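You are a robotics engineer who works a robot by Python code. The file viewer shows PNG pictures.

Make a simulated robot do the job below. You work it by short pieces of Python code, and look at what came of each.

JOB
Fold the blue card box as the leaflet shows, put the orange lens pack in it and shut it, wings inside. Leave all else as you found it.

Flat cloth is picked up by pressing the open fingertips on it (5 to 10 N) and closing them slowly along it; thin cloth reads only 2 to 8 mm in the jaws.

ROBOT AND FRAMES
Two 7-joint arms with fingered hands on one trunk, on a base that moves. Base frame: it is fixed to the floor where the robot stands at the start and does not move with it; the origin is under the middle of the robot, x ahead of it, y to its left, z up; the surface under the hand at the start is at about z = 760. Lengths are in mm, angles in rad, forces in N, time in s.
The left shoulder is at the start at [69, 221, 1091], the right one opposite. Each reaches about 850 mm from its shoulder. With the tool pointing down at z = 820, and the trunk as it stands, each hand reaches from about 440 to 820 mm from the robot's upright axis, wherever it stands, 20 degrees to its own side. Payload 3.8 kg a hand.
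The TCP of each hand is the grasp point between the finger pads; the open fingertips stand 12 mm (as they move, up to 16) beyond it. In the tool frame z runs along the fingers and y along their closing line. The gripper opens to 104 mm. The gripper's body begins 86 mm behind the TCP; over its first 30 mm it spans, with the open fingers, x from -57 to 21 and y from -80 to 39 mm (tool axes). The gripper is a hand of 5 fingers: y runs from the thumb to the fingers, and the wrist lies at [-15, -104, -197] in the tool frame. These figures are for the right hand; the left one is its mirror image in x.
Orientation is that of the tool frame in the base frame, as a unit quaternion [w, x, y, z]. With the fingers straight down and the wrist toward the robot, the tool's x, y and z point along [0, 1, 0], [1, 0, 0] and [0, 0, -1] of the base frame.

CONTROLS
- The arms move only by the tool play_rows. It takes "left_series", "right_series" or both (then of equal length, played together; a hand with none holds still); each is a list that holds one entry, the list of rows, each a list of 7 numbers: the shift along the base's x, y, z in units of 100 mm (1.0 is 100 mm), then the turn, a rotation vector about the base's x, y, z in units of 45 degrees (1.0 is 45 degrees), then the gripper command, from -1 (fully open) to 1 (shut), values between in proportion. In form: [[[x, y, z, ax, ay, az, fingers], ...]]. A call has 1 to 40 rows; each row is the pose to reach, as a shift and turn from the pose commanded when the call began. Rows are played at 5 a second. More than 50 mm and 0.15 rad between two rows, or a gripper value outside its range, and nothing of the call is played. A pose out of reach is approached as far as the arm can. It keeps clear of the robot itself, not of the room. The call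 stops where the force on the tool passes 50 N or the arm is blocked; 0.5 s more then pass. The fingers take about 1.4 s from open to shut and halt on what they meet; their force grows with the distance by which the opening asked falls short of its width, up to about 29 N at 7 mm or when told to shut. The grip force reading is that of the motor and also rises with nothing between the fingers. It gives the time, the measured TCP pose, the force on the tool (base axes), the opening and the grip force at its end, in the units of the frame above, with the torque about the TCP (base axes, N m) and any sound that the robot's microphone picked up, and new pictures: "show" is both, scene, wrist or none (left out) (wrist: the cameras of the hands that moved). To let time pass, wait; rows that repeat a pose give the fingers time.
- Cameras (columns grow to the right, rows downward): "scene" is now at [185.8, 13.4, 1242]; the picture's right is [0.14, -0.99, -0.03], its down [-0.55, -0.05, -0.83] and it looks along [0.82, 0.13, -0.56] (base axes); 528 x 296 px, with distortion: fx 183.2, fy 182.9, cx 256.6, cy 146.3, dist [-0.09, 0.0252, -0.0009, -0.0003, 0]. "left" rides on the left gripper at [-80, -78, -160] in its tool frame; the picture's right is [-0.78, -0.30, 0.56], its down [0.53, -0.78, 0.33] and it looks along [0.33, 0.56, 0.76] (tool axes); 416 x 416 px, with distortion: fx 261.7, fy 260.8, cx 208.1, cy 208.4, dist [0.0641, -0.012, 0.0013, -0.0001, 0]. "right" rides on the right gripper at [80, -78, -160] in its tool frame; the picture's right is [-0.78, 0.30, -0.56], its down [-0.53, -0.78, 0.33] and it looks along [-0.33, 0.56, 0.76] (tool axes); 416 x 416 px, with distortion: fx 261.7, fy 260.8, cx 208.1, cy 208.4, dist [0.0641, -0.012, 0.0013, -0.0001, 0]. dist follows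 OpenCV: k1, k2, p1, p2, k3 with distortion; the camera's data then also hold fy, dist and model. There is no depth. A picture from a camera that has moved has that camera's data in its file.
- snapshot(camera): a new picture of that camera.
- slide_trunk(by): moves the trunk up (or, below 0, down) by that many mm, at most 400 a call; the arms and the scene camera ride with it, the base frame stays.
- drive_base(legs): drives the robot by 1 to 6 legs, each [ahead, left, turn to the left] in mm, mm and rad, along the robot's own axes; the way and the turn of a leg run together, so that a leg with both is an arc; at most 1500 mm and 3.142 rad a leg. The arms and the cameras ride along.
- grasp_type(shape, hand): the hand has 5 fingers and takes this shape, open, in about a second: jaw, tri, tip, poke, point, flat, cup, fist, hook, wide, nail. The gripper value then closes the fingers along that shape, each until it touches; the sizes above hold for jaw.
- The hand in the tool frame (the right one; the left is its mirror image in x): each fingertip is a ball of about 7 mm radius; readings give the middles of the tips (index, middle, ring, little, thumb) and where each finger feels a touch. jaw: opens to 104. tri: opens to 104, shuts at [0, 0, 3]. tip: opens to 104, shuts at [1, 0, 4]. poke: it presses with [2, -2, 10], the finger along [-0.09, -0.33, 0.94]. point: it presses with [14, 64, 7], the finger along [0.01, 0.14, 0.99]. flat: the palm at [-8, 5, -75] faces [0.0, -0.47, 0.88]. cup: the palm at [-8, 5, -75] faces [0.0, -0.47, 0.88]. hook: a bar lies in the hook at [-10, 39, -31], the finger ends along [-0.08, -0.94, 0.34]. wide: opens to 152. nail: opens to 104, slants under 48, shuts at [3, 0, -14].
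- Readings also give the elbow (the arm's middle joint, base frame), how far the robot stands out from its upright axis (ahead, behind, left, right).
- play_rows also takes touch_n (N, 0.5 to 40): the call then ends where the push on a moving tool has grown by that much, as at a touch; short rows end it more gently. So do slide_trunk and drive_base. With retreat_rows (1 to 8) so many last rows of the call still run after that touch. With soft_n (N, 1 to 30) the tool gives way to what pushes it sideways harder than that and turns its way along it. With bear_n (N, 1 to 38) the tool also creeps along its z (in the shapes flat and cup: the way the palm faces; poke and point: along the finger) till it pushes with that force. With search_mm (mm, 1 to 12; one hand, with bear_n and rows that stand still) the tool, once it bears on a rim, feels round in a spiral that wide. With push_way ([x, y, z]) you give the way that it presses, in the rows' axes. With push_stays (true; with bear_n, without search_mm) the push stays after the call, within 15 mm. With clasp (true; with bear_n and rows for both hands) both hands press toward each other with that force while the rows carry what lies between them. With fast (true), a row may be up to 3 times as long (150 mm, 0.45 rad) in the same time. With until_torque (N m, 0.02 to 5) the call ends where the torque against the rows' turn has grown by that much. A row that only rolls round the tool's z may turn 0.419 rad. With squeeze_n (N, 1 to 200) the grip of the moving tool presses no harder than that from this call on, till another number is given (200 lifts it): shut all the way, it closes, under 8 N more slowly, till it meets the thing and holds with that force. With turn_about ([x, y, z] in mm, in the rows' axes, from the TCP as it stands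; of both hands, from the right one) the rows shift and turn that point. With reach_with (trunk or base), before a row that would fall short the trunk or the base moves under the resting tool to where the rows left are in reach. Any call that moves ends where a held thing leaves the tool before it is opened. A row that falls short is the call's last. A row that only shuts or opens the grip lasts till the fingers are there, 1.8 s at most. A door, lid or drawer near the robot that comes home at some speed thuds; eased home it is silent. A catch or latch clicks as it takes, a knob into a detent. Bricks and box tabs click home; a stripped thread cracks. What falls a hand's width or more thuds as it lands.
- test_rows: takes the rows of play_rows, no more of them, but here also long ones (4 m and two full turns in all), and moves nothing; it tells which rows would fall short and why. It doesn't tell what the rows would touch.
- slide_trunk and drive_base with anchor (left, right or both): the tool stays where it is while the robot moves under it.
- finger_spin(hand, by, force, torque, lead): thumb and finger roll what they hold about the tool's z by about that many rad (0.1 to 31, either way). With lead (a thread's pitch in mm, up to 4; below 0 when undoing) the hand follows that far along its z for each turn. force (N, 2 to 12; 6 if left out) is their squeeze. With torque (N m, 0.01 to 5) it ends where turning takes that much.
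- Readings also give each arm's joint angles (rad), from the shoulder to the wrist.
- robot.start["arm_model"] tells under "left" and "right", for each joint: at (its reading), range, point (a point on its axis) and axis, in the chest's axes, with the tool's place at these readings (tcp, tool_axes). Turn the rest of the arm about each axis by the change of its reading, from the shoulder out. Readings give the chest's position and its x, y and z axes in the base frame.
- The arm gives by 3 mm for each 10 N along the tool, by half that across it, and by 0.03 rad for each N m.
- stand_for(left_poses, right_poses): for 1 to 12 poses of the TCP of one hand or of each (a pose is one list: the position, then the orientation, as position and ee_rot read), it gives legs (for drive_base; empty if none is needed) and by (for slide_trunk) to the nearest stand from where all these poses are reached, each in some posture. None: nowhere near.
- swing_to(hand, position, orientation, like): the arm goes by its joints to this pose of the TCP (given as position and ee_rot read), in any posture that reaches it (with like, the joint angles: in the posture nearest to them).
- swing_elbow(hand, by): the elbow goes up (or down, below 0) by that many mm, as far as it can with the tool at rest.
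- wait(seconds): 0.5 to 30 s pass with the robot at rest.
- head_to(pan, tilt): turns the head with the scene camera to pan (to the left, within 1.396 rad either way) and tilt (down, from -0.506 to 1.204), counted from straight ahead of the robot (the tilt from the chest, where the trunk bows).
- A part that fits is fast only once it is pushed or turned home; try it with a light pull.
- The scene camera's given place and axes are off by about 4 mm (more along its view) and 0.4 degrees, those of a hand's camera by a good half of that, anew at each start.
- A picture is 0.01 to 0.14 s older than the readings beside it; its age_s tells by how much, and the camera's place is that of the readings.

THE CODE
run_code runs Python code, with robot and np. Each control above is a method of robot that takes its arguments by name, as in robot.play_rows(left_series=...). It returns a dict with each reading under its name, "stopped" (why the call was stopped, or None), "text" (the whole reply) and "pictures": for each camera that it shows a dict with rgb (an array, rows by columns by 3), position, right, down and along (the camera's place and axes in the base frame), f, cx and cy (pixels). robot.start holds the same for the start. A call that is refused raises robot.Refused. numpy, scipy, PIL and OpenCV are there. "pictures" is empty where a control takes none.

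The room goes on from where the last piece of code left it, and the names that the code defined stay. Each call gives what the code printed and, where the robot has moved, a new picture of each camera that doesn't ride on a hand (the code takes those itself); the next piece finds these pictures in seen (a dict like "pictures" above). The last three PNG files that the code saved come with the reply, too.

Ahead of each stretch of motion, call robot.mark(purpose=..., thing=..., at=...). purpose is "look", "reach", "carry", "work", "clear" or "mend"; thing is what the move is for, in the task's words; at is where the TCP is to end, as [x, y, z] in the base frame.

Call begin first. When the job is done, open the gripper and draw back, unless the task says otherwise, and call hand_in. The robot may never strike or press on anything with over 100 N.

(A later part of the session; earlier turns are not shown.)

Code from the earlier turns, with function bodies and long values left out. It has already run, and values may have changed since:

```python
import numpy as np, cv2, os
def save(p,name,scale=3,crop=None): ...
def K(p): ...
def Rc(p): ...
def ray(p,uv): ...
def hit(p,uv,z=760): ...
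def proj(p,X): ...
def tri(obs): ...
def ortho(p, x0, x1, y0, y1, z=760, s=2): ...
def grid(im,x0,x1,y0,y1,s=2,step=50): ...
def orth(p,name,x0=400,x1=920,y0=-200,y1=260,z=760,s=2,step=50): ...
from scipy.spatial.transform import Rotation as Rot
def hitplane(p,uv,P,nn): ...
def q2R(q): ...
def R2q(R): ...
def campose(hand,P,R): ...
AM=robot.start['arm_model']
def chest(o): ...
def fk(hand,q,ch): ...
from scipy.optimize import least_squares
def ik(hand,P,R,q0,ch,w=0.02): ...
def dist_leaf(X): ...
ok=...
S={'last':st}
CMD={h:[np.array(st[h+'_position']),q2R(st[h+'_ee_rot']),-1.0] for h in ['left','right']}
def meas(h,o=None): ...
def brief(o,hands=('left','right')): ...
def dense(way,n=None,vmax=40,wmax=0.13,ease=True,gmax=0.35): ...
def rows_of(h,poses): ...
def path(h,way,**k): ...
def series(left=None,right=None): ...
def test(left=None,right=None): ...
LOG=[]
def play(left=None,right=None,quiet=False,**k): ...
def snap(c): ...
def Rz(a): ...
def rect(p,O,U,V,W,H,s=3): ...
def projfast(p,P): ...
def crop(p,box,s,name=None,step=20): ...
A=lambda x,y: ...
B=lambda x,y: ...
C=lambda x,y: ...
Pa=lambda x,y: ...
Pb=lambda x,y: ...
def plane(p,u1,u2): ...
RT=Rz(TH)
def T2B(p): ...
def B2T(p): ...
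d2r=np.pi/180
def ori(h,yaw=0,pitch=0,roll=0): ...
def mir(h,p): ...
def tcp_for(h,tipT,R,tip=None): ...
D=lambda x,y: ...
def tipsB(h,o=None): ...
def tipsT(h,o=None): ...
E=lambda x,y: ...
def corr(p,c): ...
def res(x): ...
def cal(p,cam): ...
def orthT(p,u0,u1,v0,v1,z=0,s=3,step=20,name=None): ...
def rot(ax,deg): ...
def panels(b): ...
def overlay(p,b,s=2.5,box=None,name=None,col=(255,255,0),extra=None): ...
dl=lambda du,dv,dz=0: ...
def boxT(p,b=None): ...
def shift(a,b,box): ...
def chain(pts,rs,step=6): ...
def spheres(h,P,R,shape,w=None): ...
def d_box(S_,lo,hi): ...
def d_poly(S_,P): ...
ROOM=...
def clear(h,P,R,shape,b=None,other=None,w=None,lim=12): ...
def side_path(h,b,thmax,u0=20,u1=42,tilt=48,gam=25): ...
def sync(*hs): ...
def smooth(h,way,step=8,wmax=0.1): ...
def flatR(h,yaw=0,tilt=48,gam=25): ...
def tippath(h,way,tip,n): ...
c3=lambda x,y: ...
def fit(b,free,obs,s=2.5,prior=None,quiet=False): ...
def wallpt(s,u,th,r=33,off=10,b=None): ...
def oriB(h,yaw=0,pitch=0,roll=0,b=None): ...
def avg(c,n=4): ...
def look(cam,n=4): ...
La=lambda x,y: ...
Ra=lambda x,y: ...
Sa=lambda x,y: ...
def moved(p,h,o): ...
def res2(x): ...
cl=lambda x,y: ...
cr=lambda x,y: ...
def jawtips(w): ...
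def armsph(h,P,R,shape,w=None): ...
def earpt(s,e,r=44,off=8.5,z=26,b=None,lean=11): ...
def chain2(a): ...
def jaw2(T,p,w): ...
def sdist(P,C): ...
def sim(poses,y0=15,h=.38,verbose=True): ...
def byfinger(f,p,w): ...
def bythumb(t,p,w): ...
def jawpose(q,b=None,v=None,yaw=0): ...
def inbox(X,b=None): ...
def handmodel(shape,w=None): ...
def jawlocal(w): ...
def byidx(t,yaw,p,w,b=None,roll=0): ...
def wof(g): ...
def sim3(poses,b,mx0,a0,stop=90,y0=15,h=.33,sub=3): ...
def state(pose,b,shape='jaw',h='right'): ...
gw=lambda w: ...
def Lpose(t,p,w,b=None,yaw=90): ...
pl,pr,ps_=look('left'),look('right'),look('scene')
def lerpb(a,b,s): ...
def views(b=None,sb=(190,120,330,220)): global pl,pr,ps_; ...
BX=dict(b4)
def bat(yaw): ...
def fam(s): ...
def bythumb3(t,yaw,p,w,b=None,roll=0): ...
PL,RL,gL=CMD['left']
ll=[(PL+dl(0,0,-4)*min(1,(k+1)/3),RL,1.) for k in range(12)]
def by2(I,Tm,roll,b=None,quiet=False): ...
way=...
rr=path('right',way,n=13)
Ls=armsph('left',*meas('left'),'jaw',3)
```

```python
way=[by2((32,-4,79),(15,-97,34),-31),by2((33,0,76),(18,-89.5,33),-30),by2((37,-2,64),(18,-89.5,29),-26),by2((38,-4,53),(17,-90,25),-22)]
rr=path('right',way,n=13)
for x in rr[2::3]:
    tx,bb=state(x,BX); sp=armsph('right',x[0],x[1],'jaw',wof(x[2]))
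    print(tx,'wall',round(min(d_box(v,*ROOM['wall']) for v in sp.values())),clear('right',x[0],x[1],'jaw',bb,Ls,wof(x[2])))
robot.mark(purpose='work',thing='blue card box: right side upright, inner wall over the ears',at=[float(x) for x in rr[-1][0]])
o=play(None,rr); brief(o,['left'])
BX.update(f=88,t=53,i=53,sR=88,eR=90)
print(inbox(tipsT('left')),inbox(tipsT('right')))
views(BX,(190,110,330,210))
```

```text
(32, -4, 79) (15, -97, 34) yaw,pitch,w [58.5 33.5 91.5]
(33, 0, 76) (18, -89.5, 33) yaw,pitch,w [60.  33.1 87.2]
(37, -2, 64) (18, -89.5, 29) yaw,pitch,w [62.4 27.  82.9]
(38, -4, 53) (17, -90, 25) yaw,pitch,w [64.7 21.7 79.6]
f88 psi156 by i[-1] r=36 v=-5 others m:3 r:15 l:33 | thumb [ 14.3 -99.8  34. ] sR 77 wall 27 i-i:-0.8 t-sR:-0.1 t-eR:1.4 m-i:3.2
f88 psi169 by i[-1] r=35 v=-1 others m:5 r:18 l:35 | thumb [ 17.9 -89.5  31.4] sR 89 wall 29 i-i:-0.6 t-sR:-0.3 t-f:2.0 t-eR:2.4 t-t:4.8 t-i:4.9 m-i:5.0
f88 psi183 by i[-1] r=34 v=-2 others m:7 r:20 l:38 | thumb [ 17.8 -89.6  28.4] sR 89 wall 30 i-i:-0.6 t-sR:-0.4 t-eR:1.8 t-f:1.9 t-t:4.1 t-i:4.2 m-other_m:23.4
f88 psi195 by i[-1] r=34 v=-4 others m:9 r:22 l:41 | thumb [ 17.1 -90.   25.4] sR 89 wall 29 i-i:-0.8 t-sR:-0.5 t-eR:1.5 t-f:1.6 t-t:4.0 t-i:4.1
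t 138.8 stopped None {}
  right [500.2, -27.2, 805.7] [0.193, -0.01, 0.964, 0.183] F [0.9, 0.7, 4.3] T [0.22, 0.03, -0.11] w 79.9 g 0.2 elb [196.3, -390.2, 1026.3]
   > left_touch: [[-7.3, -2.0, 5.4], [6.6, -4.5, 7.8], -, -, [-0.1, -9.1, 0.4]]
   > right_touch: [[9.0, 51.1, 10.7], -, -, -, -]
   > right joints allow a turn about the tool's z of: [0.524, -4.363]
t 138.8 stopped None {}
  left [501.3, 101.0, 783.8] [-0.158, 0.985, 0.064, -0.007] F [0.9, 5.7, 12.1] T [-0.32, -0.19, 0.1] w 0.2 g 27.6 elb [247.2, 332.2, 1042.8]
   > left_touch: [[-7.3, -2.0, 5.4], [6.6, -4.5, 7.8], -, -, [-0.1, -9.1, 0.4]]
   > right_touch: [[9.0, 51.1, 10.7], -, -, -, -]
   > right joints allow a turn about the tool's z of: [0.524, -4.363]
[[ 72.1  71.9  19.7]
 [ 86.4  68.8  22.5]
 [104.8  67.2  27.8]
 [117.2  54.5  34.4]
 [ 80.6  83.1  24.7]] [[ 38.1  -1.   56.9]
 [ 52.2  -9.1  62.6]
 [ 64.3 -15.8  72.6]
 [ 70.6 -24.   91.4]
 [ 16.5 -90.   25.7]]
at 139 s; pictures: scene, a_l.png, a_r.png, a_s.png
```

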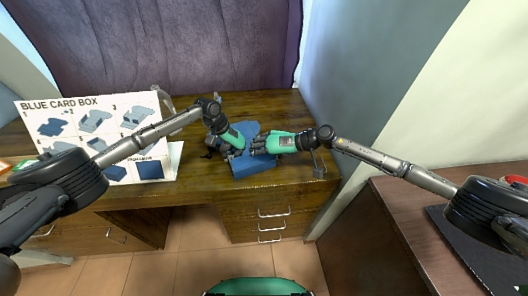

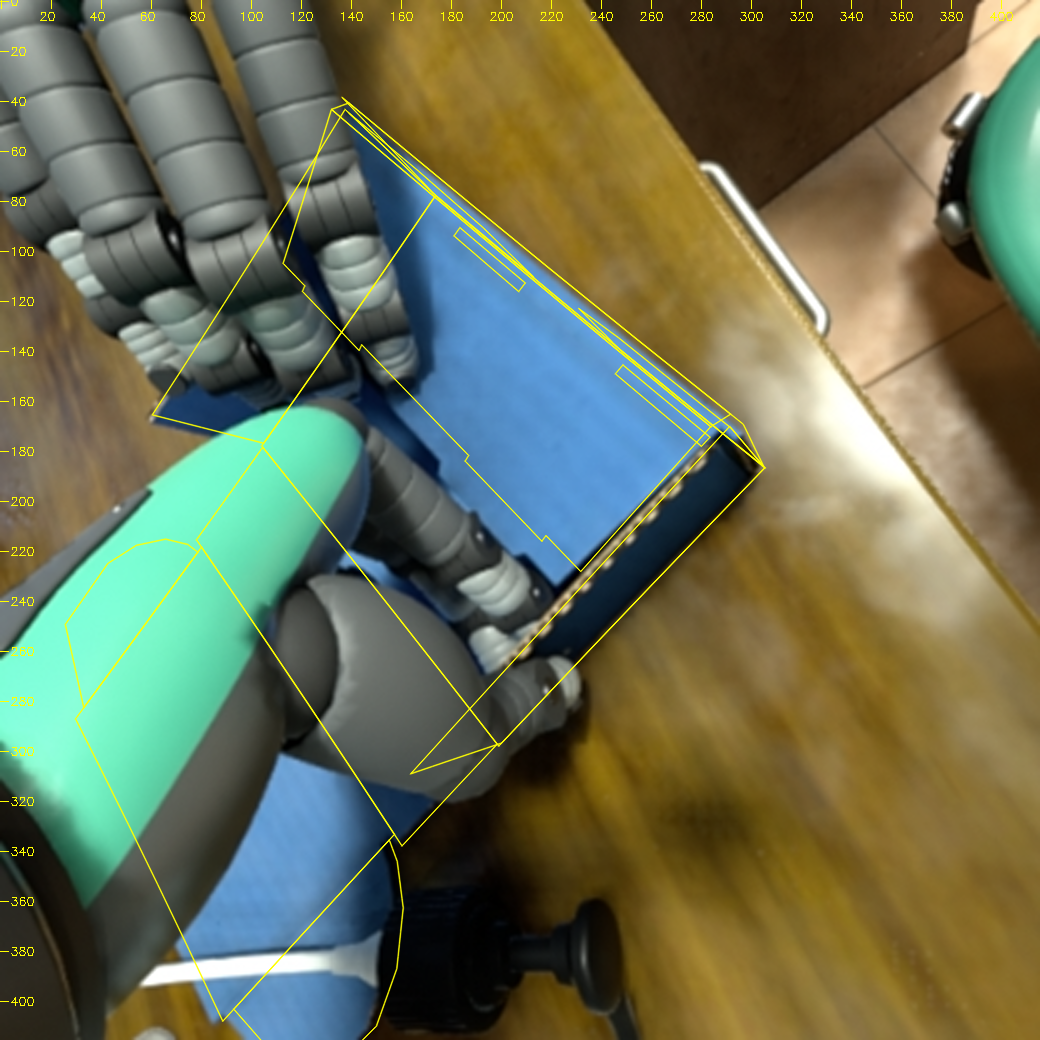

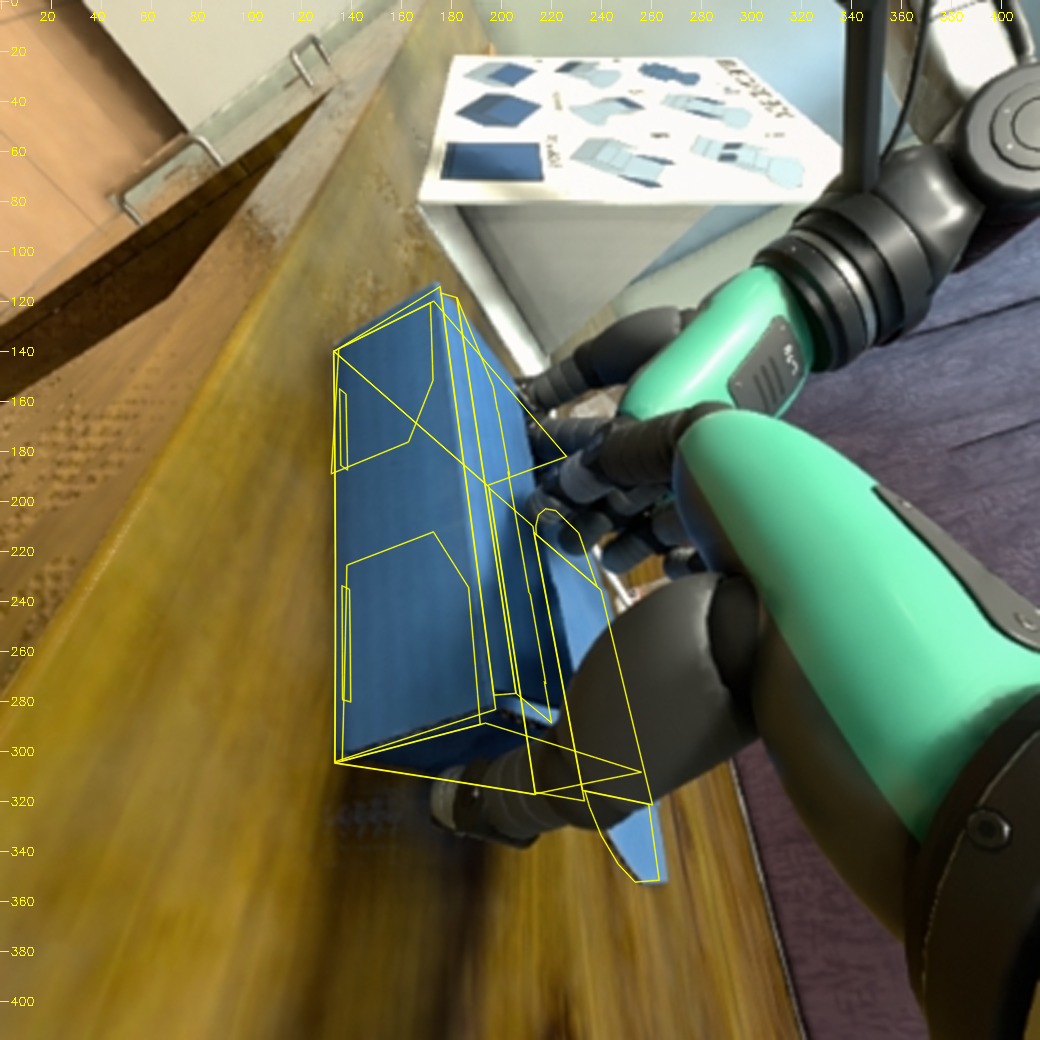

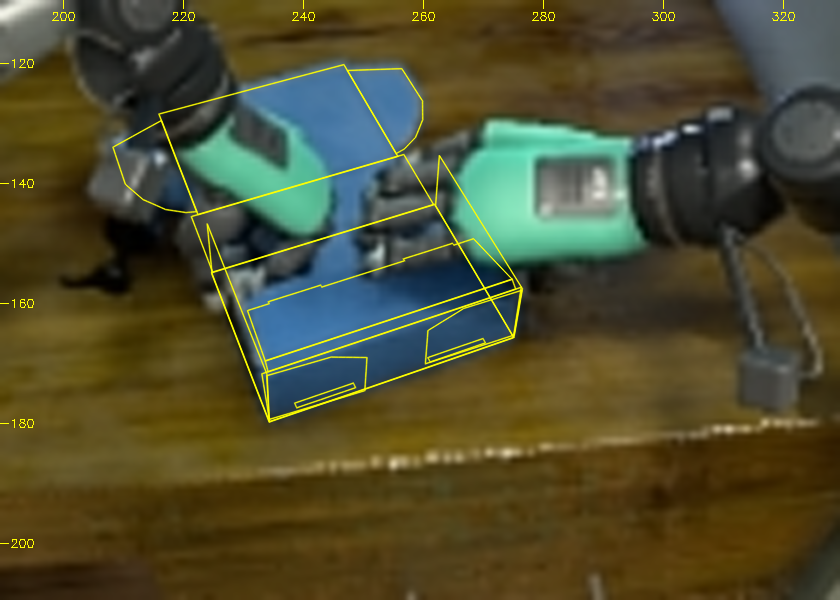

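```python
crop(pr,(125,250,255,350),8,'/tmp/c1.png'); crop(pl,(200,140,320,260),8,'/tmp/c2.png')
obs=[(pl,'sR',2,(150,420)),(pl,'i',2,(560,590)),(pl,'i',3,(525,553)),(pl,'i',5,(438,460)),(pl,'sL',3,(715,445)),(pl,'f',1,(757,470)),(pl,'l',2,(218,1020)),
(pr,'f',1,(334,346)),(pr,'f',0,(334,762)),(pr,'f',2,(436,284)),(pr,'wR',1,(666,882)),(pr,'f',3,(495,703))]
b5=fit(BX,['u','v','yaw','sL','sR','f','t','i'],obs,prior={'t':10,'i':10,'sR':5})
overlay(pl,b5,name='/tmp/a_l.png'); print(inbox(tipsT('right'),b5))
```

```text
{'u': 54.0, 'v': 3.2, 'yaw': 15.4, 'sL': 95.7, 'sR': 89.1, 'eL': 90, 'eR': 90, 'f': 86.0, 't': 52.3, 'i': 43.4} res [0.4, -0.3, -0.5, -2.9, -0.6, -3.6, 0.9, 1.4, 1.2, -2.2, 0.5, 4.2, -1.5, 0.0, 2.5, 3.5, 1.9, -2.1, 2.6, 1.5, -6.2, -29.2, -0.4, 0.1]
[[ 35.6  -1.9  56.9]
 [ 49.8  -9.9  62.6]
 [ 61.9 -16.3  72.6]
 [ 68.4 -24.4  91.4]
 [ 15.1 -91.2  25.7]]
at 139 s; pictures: c1.png, c2.png, a_l.png
```

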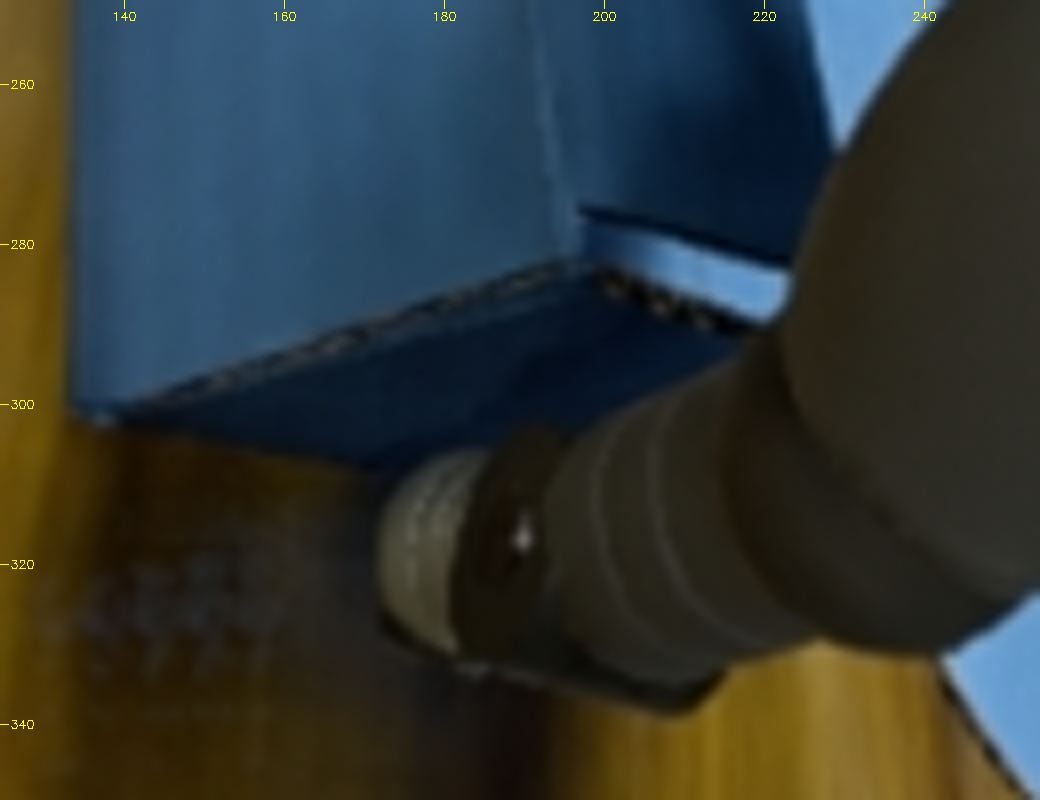

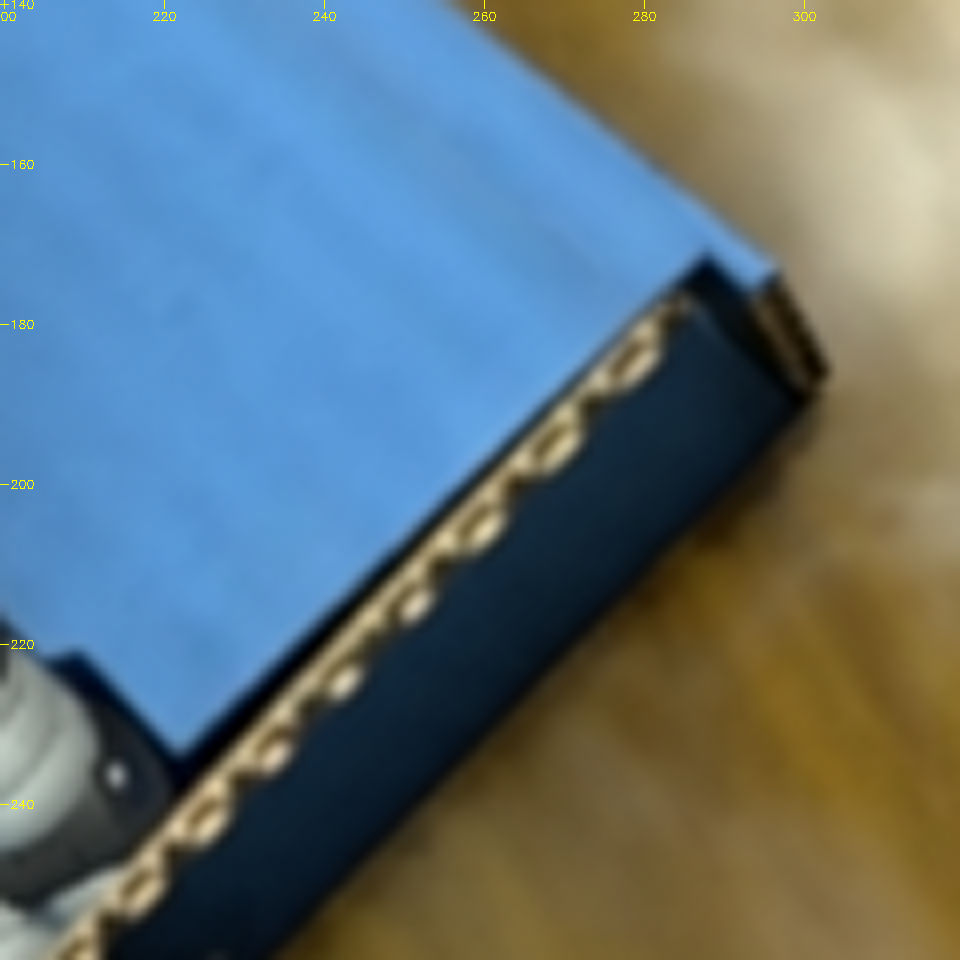

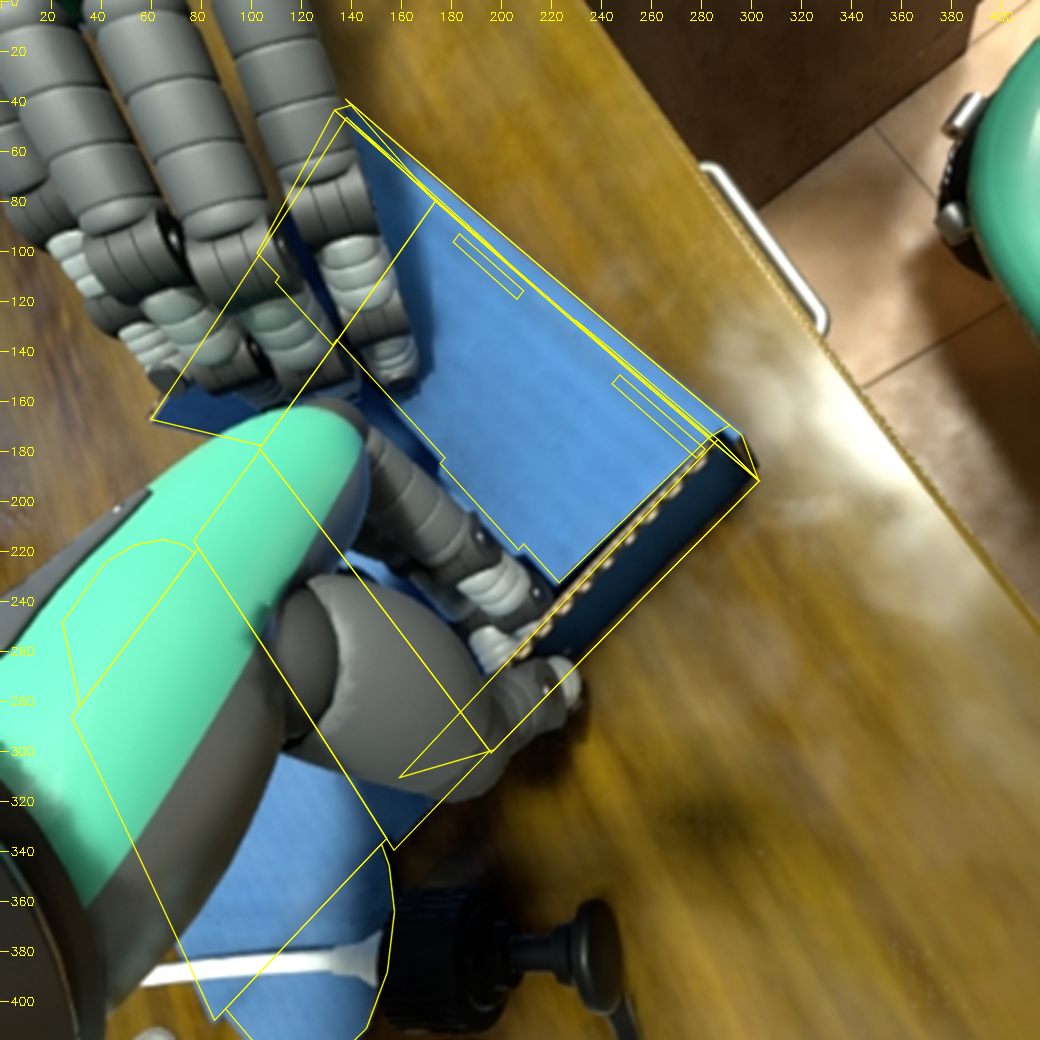

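```python
BX=dict(b5); BX['sL']=90
def rotabout(pose,pT,axisT,deg):
    P,R,g=pose; Q=Rot.from_rotvec(RT.apply(np.array(axisT,float))/np.linalg.norm(axisT)*deg*d2r); c=T2B(np.array(pT,float))
    return (c+Q.apply(P-c),Q*R,g)
ax=rot([0,0,1],BX['yaw'])@np.array([1.,0,0])
Lend=rotabout(tuple(CMD['left']),boxT((74,77.8,1.5)),ax,-6)
print(inbox(B2T(CMD['left'][0])),inbox(B2T(Lend[0])),inbox(B2T(meas('left')[0])))
Ls=armsph('left',Lend[0],Lend[1],'jaw',3); print('Lcam',inbox(Ls['cam'][0,:3]),'Lwrist',inbox(Ls['wrist'][2,:3]))
K=[((36,-4,52),(8,-98,27),-22),((36,-6,49),(-14,-93,29),-18),((36,-8,47),(-30,-70,31),-12),((35,-10,43),(-34,-42,32),-6),((33,-11,38),(-20,-23,33),-2),((28,-12,30),(-9,-19,33),0),((20,-12,25),(-8.5,-18,31),0),((12,-12,24),(-8,-18,29.5),0)]
way=[by2(*k) for k in K]
for x in way:
    tx,bb=state(x,BX); sp=armsph('right',x[0],x[1],'jaw',wof(x[2]))
    print(tx.split('| ')[0],'wall',round(min(d_box(v,*ROOM['wall']) for v in sp.values())),inbox(sp['cam'][0,:3]),clear('right',x[0],x[1],'jaw',dict(bb,sR=90),Ls,wof(x[2])))
```

```text
[73.  68.5 17.5] [73.  70.2 18.4] [74.4 69.8 23.8]
Lcam [ -2.2 134.8 201. ] Lwrist [ 96.  122.5 234.2]
(36, -4, 52) (8, -98, 27) yaw,pitch,w [63.7 18.  88. ]
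(36, -6, 49) (-14, -93, 29) yaw,pitch,w [52.8 14.1 89.1]
(36, -8, 47) (-30, -70, 31) yaw,pitch,w [37.2 12.2 78.7]
(35, -10, 43) (-34, -42, 32) yaw,pitch,w [19.5 10.1 63.6]
(33, -11, 38) (-20, -23, 33) yaw,pitch,w [ 6.2  7.4 41.2]
(28, -12, 30) (-9, -19, 33) yaw,pitch,w [ 1.5 -1.8 24.3]
(20, -12, 25) (-8.5, -18, 31) yaw,pitch,w [ 0.  -8.2 16.1]
(12, -12, 24) (-8, -18, 29.5) yaw,pitch,w [ -0.  -10.    7.7]
f88 psi201 by i[-1] r=32 v=-4 others m:11 r:24 l:43  wall 36 [-151.5 -115.1  137.8] i-i:-0.0 t-f:5.2 t-sR:5.4 t-eR:5.8
f88 psi205 by i[-1] r=33 v=-6 others m:10 r:22 l:41  wall 61 [-162.   -74.5  154.3] i-i:-0.3
f88 psi208 by i[-1] r=33 v=-8 others m:7 r:17 l:34  wall 102 [-159.4  -23.1  170.6] i-i:-0.4
f88 psi215 by i[-1] r=33 v=-10 others m:5 r:11 l:25  wall 92 [-139.4   27.3  184.4] i-i:-0.1 m-i:4.5
f88 psi223 by i[-1] r=33 v=-11 others m:1 r:5 l:15  wall 108 [-108.9   57.5  194.1] i-i:-0.3 m-i:1.4 r-i:5.2
f88 psi239 by i[-1] r=33 v=-12 others m:0 r:3 l:10  wall 97 [-72.1  63.3 207.7] i-i:-0.1 t-f:-0.1 m-i:0.3 t-t:0.4 t-eR:1.0 r-i:2.6
f88 psi254 by i[-1] r=32 v=-12 others m:-1 r:1 l:6  wall 94 [-53.6  66.  211.8] t-f:-1.1 t-t:-1.1 i-i:-0.6 m-i:-0.6 t-eR:0.6 r-i:0.8 t-i:4.9
f88 psi268 by m[-1] r=29 v=-29 others i:-1 r:-0 l:2  wall 94 [-51.5  66.  212.1] i-i:-1.2 m-i:-1.2 t-f:-1.0 t-t:-0.8 r-i:-0.5 t-eR:0.1 l-i:2.3
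at 139 s; pictures: none, as the robot has not moved
```

```python
last=way[-1]; P,R,g=last
way2=way[:-1]+[last,(P+dl(0,0,-1),oriB('right',0,-12),1.)]
rr=path('right',way2[:5],n=13,ease=False)
rr+=dense([way2[4]]+way2[5:],n=9,ease=False,vmax=8,gmax=0.2)+[way2[-1]]
ll=path('left',[Lend],n=4)
test(ll,rr)
robot.mark(purpose='work',thing='blue card box: inner wall down, tabs into the slots',at=[float(x) for x in rr[-1][0]])
o=play(ll,rr,squeeze_n=28)
BX.update(f=90,t=90,i=90,sR=90)
print(inbox(tipsT('left')),inbox(tipsT('right')))
views(BX,(190,110,330,210))
```

```text
right hand would fall short: row 12, 13, 14, 15, 16, 17, 18, 19, 20, 21, 22, 23 (row 12: joint 5, 7 at its end (1 is at the shoulder); short by 4.0 mm and 0.087 rad; another posture of the arm reaches the last pose; with reach_with the robot looks for a place from which the rows are in reach)
left fingertips at the last pose, as now bent (base frame): [[494.0, 100.0, 775.0], [508.0, 103.0, 778.0], [526.0, 108.0, 783.0], [541.0, 101.0, 791.0], [497.0, 113.0, 779.0]]
right fingertips at the last pose, as now bent (base frame): [[509.0, 15.0, 774.0], [513.0, -1.0, 775.0], [521.0, -16.0, 778.0], [530.0, -29.0, 793.0], [423.0, -25.0, 795.0]]
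(cmd reset to measured) right
t 141.7 stopped None {}
  left [501.0, 100.1, 783.2] [-0.114, 0.991, 0.067, 0.008] F [0.6, 0.9, 11.0] T [0.0, -0.02, 0.14] w 0.2 g 28.1 elb [236.9, 348.3, 1040.8]
  right [469.5, -15.6, 802.1] [0.07, 0.442, 0.892, 0.059] F [0.5, -1.1, 1.4] T [0.12, -0.08, -0.02] w 51.9 g 0.0 elb [89.6, -257.9, 891.2]
   > left_touch: [[-7.0, -1.9, 3.9], [5.6, -6.1, 5.7], -, -, [-0.1, -7.8, 2.5]]
   > right_touch: [[8.4, 31.3, 10.2], -, -, -, -]
   > right hand out of reach, approached as far as the arm can: row 12 (row 12: joint 5, 7 at its end (1 is at the shoulder); short by 4.0 mm and 0.087 rad)
   > left joints allow a turn about the tool's z of: [0.873, -2.094]
   > right joints allow a turn about the tool's z of: [0.0, -6.283]
[[ 67.9  70.4  19. ]
 [ 83.1  69.2  23.4]
 [100.7  67.   27.5]
 [113.3  55.   35.3]
 [ 76.2  81.   23.2]] [[ 31.9 -12.6  43.3]
 [ 35.6 -28.4  44.7]
 [ 39.7 -43.9  49.6]
 [ 44.7 -58.1  63.2]
 [-32.4 -37.2  34. ]]
at 142 s; pictures: scene, a_l.png, a_r.png, a_s.png
```

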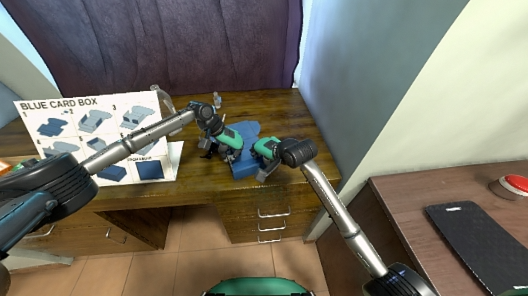

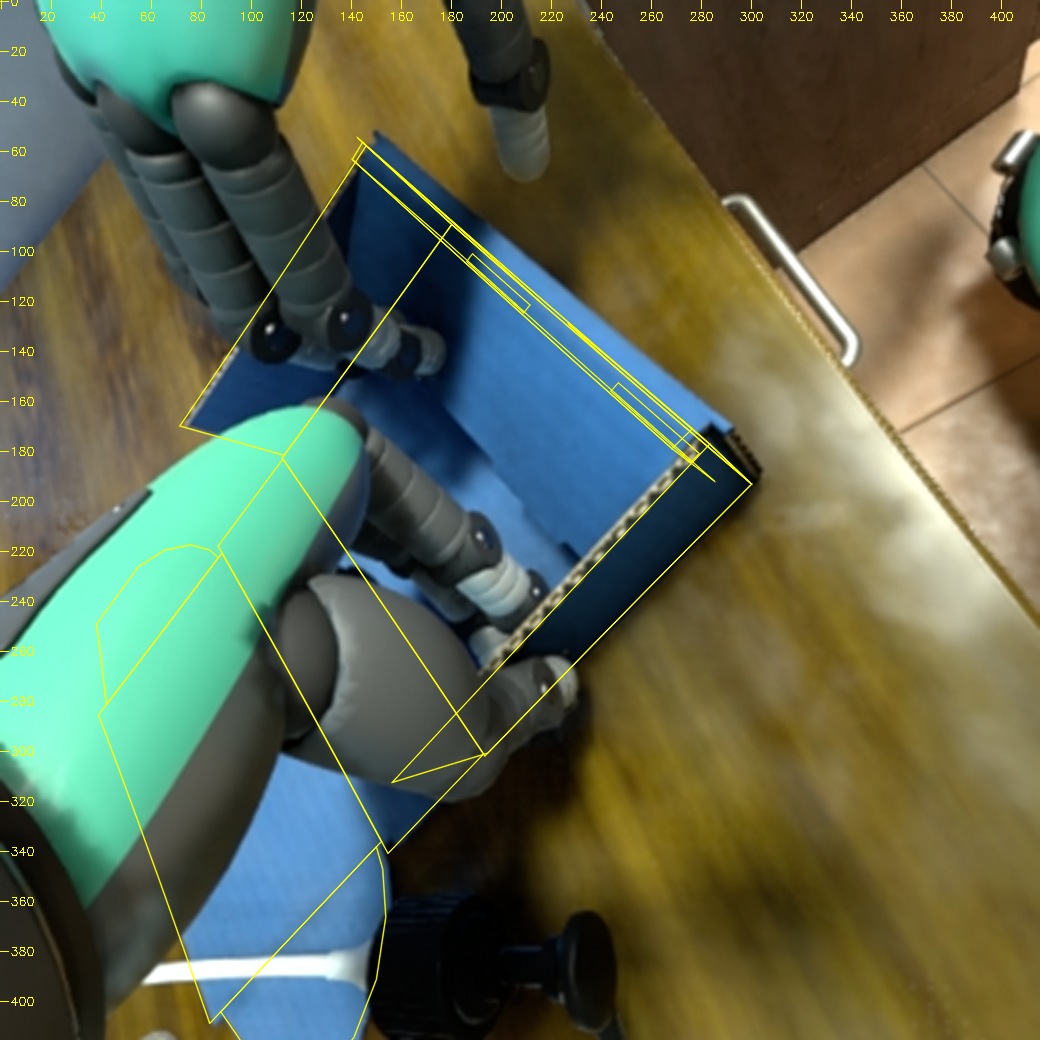

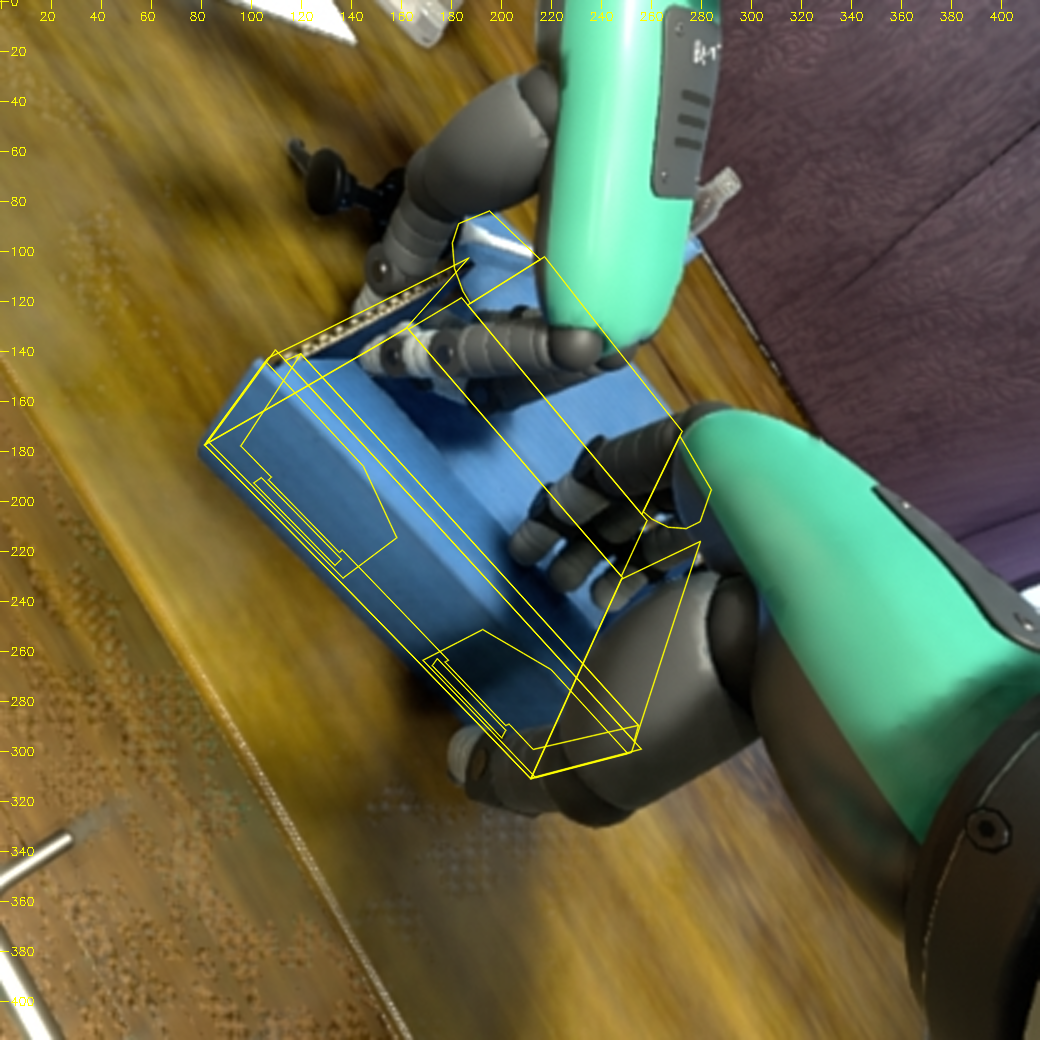

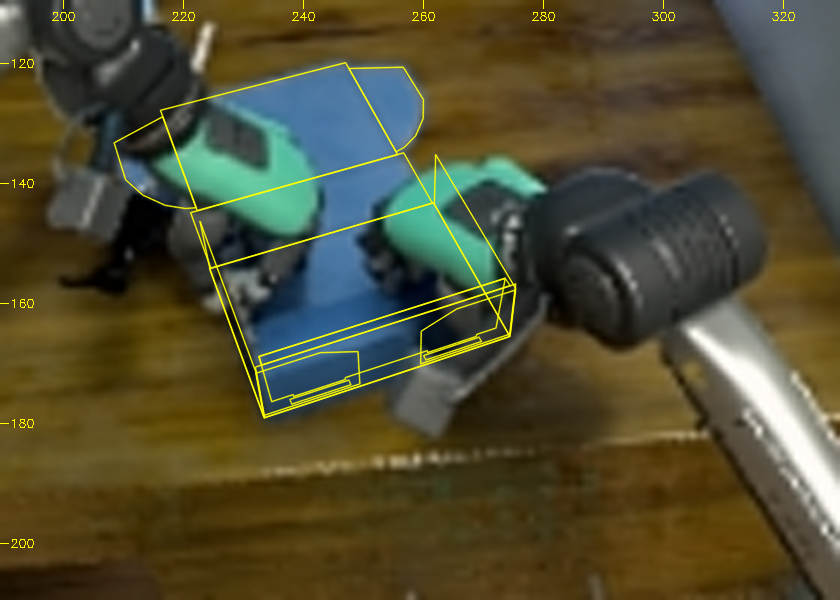

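```python
o=S['last']; q=np.array(o['right_joint angles']); print(q,o['right_elbow'],o['chest position'],o['right_fingertips'])
for oo in LOG[-4:]: print(oo['right_joint angles'],oo['right_elbow'])
ch=chest(o); P,R=meas('right')
def swivel(h,P,R,ch,angs,flip):
    """joint angles for elbow swivel angles; two wrist branches"""
    out=[]
    q0=np.array(S['last'][h+'_joint angles']); rg=np.array(AM[h]['range'])
    qq=q0.copy(); _,_,pt,_=fk(h,q0,ch); sh,wr=pt[1],pt[5]; n=(wr-sh)/np.linalg.norm(wr-sh); e0=pt[3]
    for a in angs:
        e=sh+Rot.from_rotvec(n*a*d2r).apply(e0-sh)
        def f(q):
            p,T,pt,_=fk(h,q,ch)
            return np.r_[(p-P)/100,Rot.from_matrix(T@R.as_matrix().T).as_rotvec()*2,np.cross(pt[5]-sh,pt[3]-sh)@(e-sh)/3e7]
        s=least_squares(f,qq); qq=s.x; out.append((a,qq.round(2),fk(h,qq,ch)[2][3].round(),round(s.cost,5)))
    return out
for r in swivel('right',P,R,ch,np.arange(0,100,10),0): print(r)
print()
for r in swivel('right',P,R,ch,-np.arange(0,50,10),0): print(r)
```

```text
[ 0.323  0.171 -0.482  1.841 -2.855  1.121  3.009] [89.6, -257.9, 891.2] [-36.4, -0.6, 1173.8] [[5.8, 32.5, 3.9], [-10.4, 31.9, 3.6], [-26.8, 32.3, -0.1], [-42.7, 35.5, -12.3], [-0.2, -36.8, 2.0]]
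[0.567, 0.927, -1.019, 1.852, -0.843, 0.077, 1.248] [104.3, -441.3, 1000.4]
[0.796, 0.775, -1.051, 1.546, -0.934, 0.565, 1.171] [158.3, -407.6, 1001.3]
[1.009, 0.707, -1.264, 1.466, -1.073, 0.602, 1.517] [196.3, -390.2, 1026.3]
[0.323, 0.171, -0.482, 1.841, -2.855, 1.121, 3.009] [89.6, -257.9, 891.2]
(np.int64(0), array([ 0.32,  0.17, -0.49,  1.84, -2.86,  1.11,  3.01]), array([  88., -258.,  891.]), np.float64(0.0))
(np.int64(10), array([ 0.26,  0.04, -0.38,  1.84, -2.91,  1.15,  2.87]), array([  72., -222.,  884.]), np.float64(0.0))
(np.int64(20), array([ 0.21, -0.1 , -0.29,  1.84, -2.97,  1.17,  2.73]), array([  59., -185.,  884.]), np.float64(0.0))
(np.int64(30), array([ 0.18, -0.24, -0.2 ,  1.84, -3.03,  1.19,  2.59]), array([  49., -147.,  889.]), np.float64(0.0))
(np.int64(40), array([ 0.15, -0.38, -0.11,  1.84, -3.1 ,  1.2 ,  2.45]), array([  42., -109.,  901.]), np.float64(0.0))
(np.int64(50), array([ 0.14, -0.53, -0.01,  1.84, -3.16,  1.2 ,  2.31]), array([ 40., -74., 919.]), np.float64(0.0))
(np.int64(60), array([ 0.15, -0.68,  0.09,  1.84, -3.23,  1.2 ,  2.17]), array([ 40., -41., 941.]), np.float64(0.0))
(np.int64(70), array([ 0.18, -0.82,  0.2 ,  1.84, -3.29,  1.18,  2.03]), array([ 45., -12., 968.]), np.float64(0.0))
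(np.int64(80), array([ 0.24, -0.96,  0.35,  1.84, -3.35,  1.16,  1.89]), array([ 53.,  12., 999.]), np.float64(0.0))
(np.int64(90), array([ 0.37, -1.09,  0.55,  1.84, -3.41,  1.13,  1.75]), array([  64.,   30., 1032.]), np.float64(0.0))

(np.int64(0), array([ 0.32,  0.17, -0.49,  1.84, -2.86,  1.11,  3.01]), array([  88., -258.,  891.]), np.float64(0.0))
(np.int64(-10), array([ 0.4 ,  0.3 , -0.6 ,  1.84, -2.81,  1.07,  3.16]), array([ 106., -291.,  903.]), np.float64(0.0))
(np.int64(-20), array([ 0.5 ,  0.41, -0.73,  1.84, -2.76,  1.03,  3.3 ]), array([ 125., -320.,  921.]), np.float64(0.0))
(np.int64(-30), array([ 0.61,  0.51, -0.88,  1.84, -2.72,  0.98,  3.44]), array([ 146., -345.,  945.]), np.float64(0.0))
(np.int64(-40), array([ 0.75,  0.6 , -1.05,  1.84, -2.69,  0.92,  3.59]), array([ 167., -364.,  972.]), np.float64(0.0))
at 142 s; pictures: none, as the robot has not moved
```

```python
def viol(h,P,R,ch,q0):
    rg=np.array(AM[h]['range']); 
    def f(q):
        p,T,_,_=fk(h,q,ch)
        v=np.maximum(0,q-rg[:,1]+.25)+np.maximum(0,rg[:,0]+.25-q)
        return np.r_[(p-P)/10,Rot.from_matrix(T@R.as_matrix().T).as_rotvec()*20,v,0.01*(q-q0)]
    s=least_squares(f,q0,max_nfev=40); q=s.x
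    return round(float(min((rg[:,1]-q).min(),(q-rg[:,0]).min())),2),q
q0=np.array(S['last']['right_joint angles'])
for yaw in (0,8,16):
    for p in (-12,0):
        row=[]
        for ro in (-20,0,20):
            ps=byidx((12,-12,24),yaw,p,8,roll=ro); m,q=viol('right',ps[0],ps[1],ch,q0); row.append((ro,m,q[4:].round(2).tolist()))
        print(yaw,p,row)
ps=byidx((12,-12,24),2,-12,8)
for d in ((0,0,100),(0,0,-100),(-80,0,0),(80,0,0),(0,100,0),(0,-80,0),(0,200,0)):
    m,q=viol('right',ps[0],ps[1],(ch[0]+d,ch[1]),q0); print(d,m,q.round(2))
for a in (-20,20):
    Q=Rz(a*d2r).as_matrix(); m,q=viol('right',ps[0],ps[1],(ch[0],Q@ch[1]),q0); print('turn',a,m,q.round(2))
```

```text
0 -12 [(-20, -0.46, [-3.21, 1.6, 3.47]), (0, -0.24, [-3.08, 1.52, 3.24]), (20, -0.05, [-2.85, 1.51, 3.06])]
0 0 [(-20, -0.52, [-3.38, 1.4, 3.4]), (0, -0.32, [-3.19, 1.31, 3.13]), (20, -0.0, [-2.87, 1.32, 3.0])]
8 -12 [(-20, -0.34, [-3.15, 1.55, 3.34]), (0, -0.13, [-2.97, 1.51, 3.13]), (20, 0.05, [-2.76, 1.54, 2.95])]
8 0 [(-20, -0.44, [-3.3, 1.33, 3.24]), (0, -0.17, [-3.03, 1.31, 3.03]), (20, 0.11, [-2.75, 1.37, 2.89])]
16 -12 [(-20, -0.22, [-3.08, 1.5, 3.22]), (0, -0.02, [-2.86, 1.49, 3.02]), (20, 0.16, [-2.67, 1.56, 2.84])]
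16 0 [(-20, -0.32, [-3.19, 1.28, 3.1]), (0, -0.01, [-2.87, 1.3, 2.94]), (20, 0.22, [-2.64, 1.41, 2.78])]
(0, 0, 100) -0.21 [ 0.44 -0.06 -0.46  1.35 -3.07  1.23  3.19]
(0, 0, -100) -0.23 [ 0.64 -0.09 -0.43  1.7  -3.02  1.78  3.23]
(-80, 0, 0) -0.2 [ 0.79 -0.07 -0.47  1.17 -2.93  1.37  3.2 ]
(80, 0, 0) -0.29 [ 0.25 -0.05 -0.49  1.89 -3.16  1.6   3.22]
(0, 100, 0) -0.06 [ 0.43  0.09 -0.28  1.71 -2.92  1.55  3.06]
(0, -80, 0) -0.36 [ 0.6  -0.18 -0.59  1.39 -3.1   1.47  3.36]
(0, 200, 0) 0.1 [ 0.38  0.23 -0.11  1.74 -2.76  1.55  2.9 ]
turn -20 -0.23 [ 0.75 -0.26 -0.79  1.18 -2.89  1.36  3.23]
turn 20 -0.25 [ 0.25  0.03 -0.09  1.91 -3.11  1.6   3.18]
at 142 s; pictures: none, as the robot has not moved
```

```python
obs=[(pl,'sR',2,(184,430)),(pl,'sL',3,(712,432)),(pl,'f',1,(762,470)),(pl,'f',2,(732,425)),(pl,'f',3,(377,132)),(pl,'i',3,(568,543)),(pl,'l',2,(210,1022)),
(pr,'f',1,(198,452)),(pr,'f',2,(257,360)),(pr,'f',(0,1),(420,668)),(pr,'i',2,(343,358)),(pr,'wL',2,(490,212))]
b6=dict(BX); b6.update(t=65,i=65)
b6=fit(b6,['u','v','yaw','sL','sR','f','t','i'],obs,prior={'t':10,'i':10,'sR':5})
overlay(pl,b6,name='/tmp/a_l.png'); overlay(pr,b6,name='/tmp/a_r.png'); print(inbox(tipsT('right'),b6))
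BX=dict(b6)
def ok(left=None,right=None):
    t=robot.test_rows(**series(left,right))['text']; print(t.split('\n')[0][:400]); return t.startswith('every row is in reach')
way=[byidx((31,-11,37),20,4,40,roll=0),byidx((27,-10,30),20,-3,26,roll=3),byidx((20,-10,25),20,-9,17,roll=4),byidx((12.5,-10,24),20,-12,9,roll=4)]
P,R,g=way[-1]; way.append((P+dl(0,0,-1),R,1.))
for x in way:
    sp=spheres('right',x[0],x[1],'jaw',wof(x[2])); print(inbox(sp['i'][-1,:3]),inbox(sp['t'][-1,:3]),viol('right',x[0],x[1],ch,q0)[0],clear('right',x[0],x[1],'jaw',None,armsph('left',*meas('left'),'jaw',3),wof(x[2])))
rr=path('right',way,n=10,vmax=8,gmax=0.2)+[way[-1]]
ok(None,rr)
```

```text
Traceback (most recent call last):
  File "code97", line 4, in <module>
    b6=fit(b6,['u','v','yaw','sL','sR','f','t','i'],obs,prior={'t':10,'i':10,'sR':5})
  File "code39", line 13, in fit
    r=least_squares(f,[b.get(k,0.) for k in free],loss='soft_l1'); bb=dict(b); bb.update({k:round(float(v),1) for k,v in zip(free,r.x)})
  File "code39", line 10, in f
    r.append(ray(p,uv)@n*p['f'])
             ~~~^^^^^^
  File "code2", line 5, in ray
    u=cv2.undistortPointsIter(np.array([[uv]],float),K(p),np.array(p['dist'],float),None,None,(3,100,1e-9))[0,0]
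                                                     ~^^^
TypeError: 'list' object is not callable
at 142 s; pictures: none, as the robot has not moved
```

```python
import linecache
src=''.join(linecache.getlines('code2'))
l0=[l for l in src.split('\n') if l.startswith('def K')]
exec(l0[0])
b6=dict(BX); b6.update(t=65,i=65)
b6=fit(b6,['u','v','yaw','sL','sR','f','t','i'],obs,prior={'t':10,'i':10,'sR':5})
overlay(pl,b6,name='/tmp/a_l.png'); overlay(pr,b6,name='/tmp/a_r.png'); print(inbox(tipsT('right'),b6))
BX=dict(b6)
def ok(left=None,right=None):
    t=robot.test_rows(**series(left,right))['text']; print(t.split('\n')[0][:400]); return t.startswith('every row is in reach')
way=[byidx((31,-11,37),20,4,40,roll=0),byidx((27,-10,30),20,-3,26,roll=3),byidx((20,-10,25),20,-9,17,roll=4),byidx((12.5,-10,24),20,-12,9,roll=4)]
P,R,g=way[-1]; way.append((P+dl(0,0,-1),R,1.))
for x in way:
    sp=spheres('right',x[0],x[1],'jaw',wof(x[2])); print(inbox(sp['i'][-1,:3]),inbox(sp['t'][-1,:3]),viol('right',x[0],x[1],ch,q0)[0],clear('right',x[0],x[1],'jaw',None,armsph('left',*meas('left'),'jaw',3),wof(x[2])))
rr=path('right',way,n=10,vmax=8,gmax=0.2)+[way[-1]]
ok(None,rr)
```

```text
{'u': 51.5, 'v': 4.0, 'yaw': 15.3, 'sL': 93.7, 'sR': 93.1, 'eL': 90, 'eR': 90, 'f': 86.3, 't': 66.4, 'i': 56.6} res [1.2, -1.0, -0.2, 0.3, -0.7, 4.5, -2.1, -0.5, -2.9, -3.3, 0.2, -5.4, 1.5, 0.3, -0.5, -2.8, 0.0, -3.0, 1.0, 0.5, -0.1, -1.2, -0.7]
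[[ 34.1 -14.   43.3]
 [ 37.9 -29.8  44.7]
 [ 41.9 -45.3  49.6]
 [ 47.  -59.4  63.2]
 [-30.2 -38.7  34. ]]
[ 31. -11.  37.] [-16.7 -34.8  35.1] 0.09 
[ 27. -10.  30.] [ -7.4 -29.1  33.5] 0.1 
[ 20. -10.  25.] [ -5.4 -26.1  31.1] 0.08 
[ 12.5 -10.   24. ] [ -5.1 -23.3  30. ] 0.07 
[  8.4 -11.6  24.2] [ -1.  -21.7  28.4] 0.07 
every row is in reach
at 142 s; pictures: scene, a_l.png, a_r.png
```

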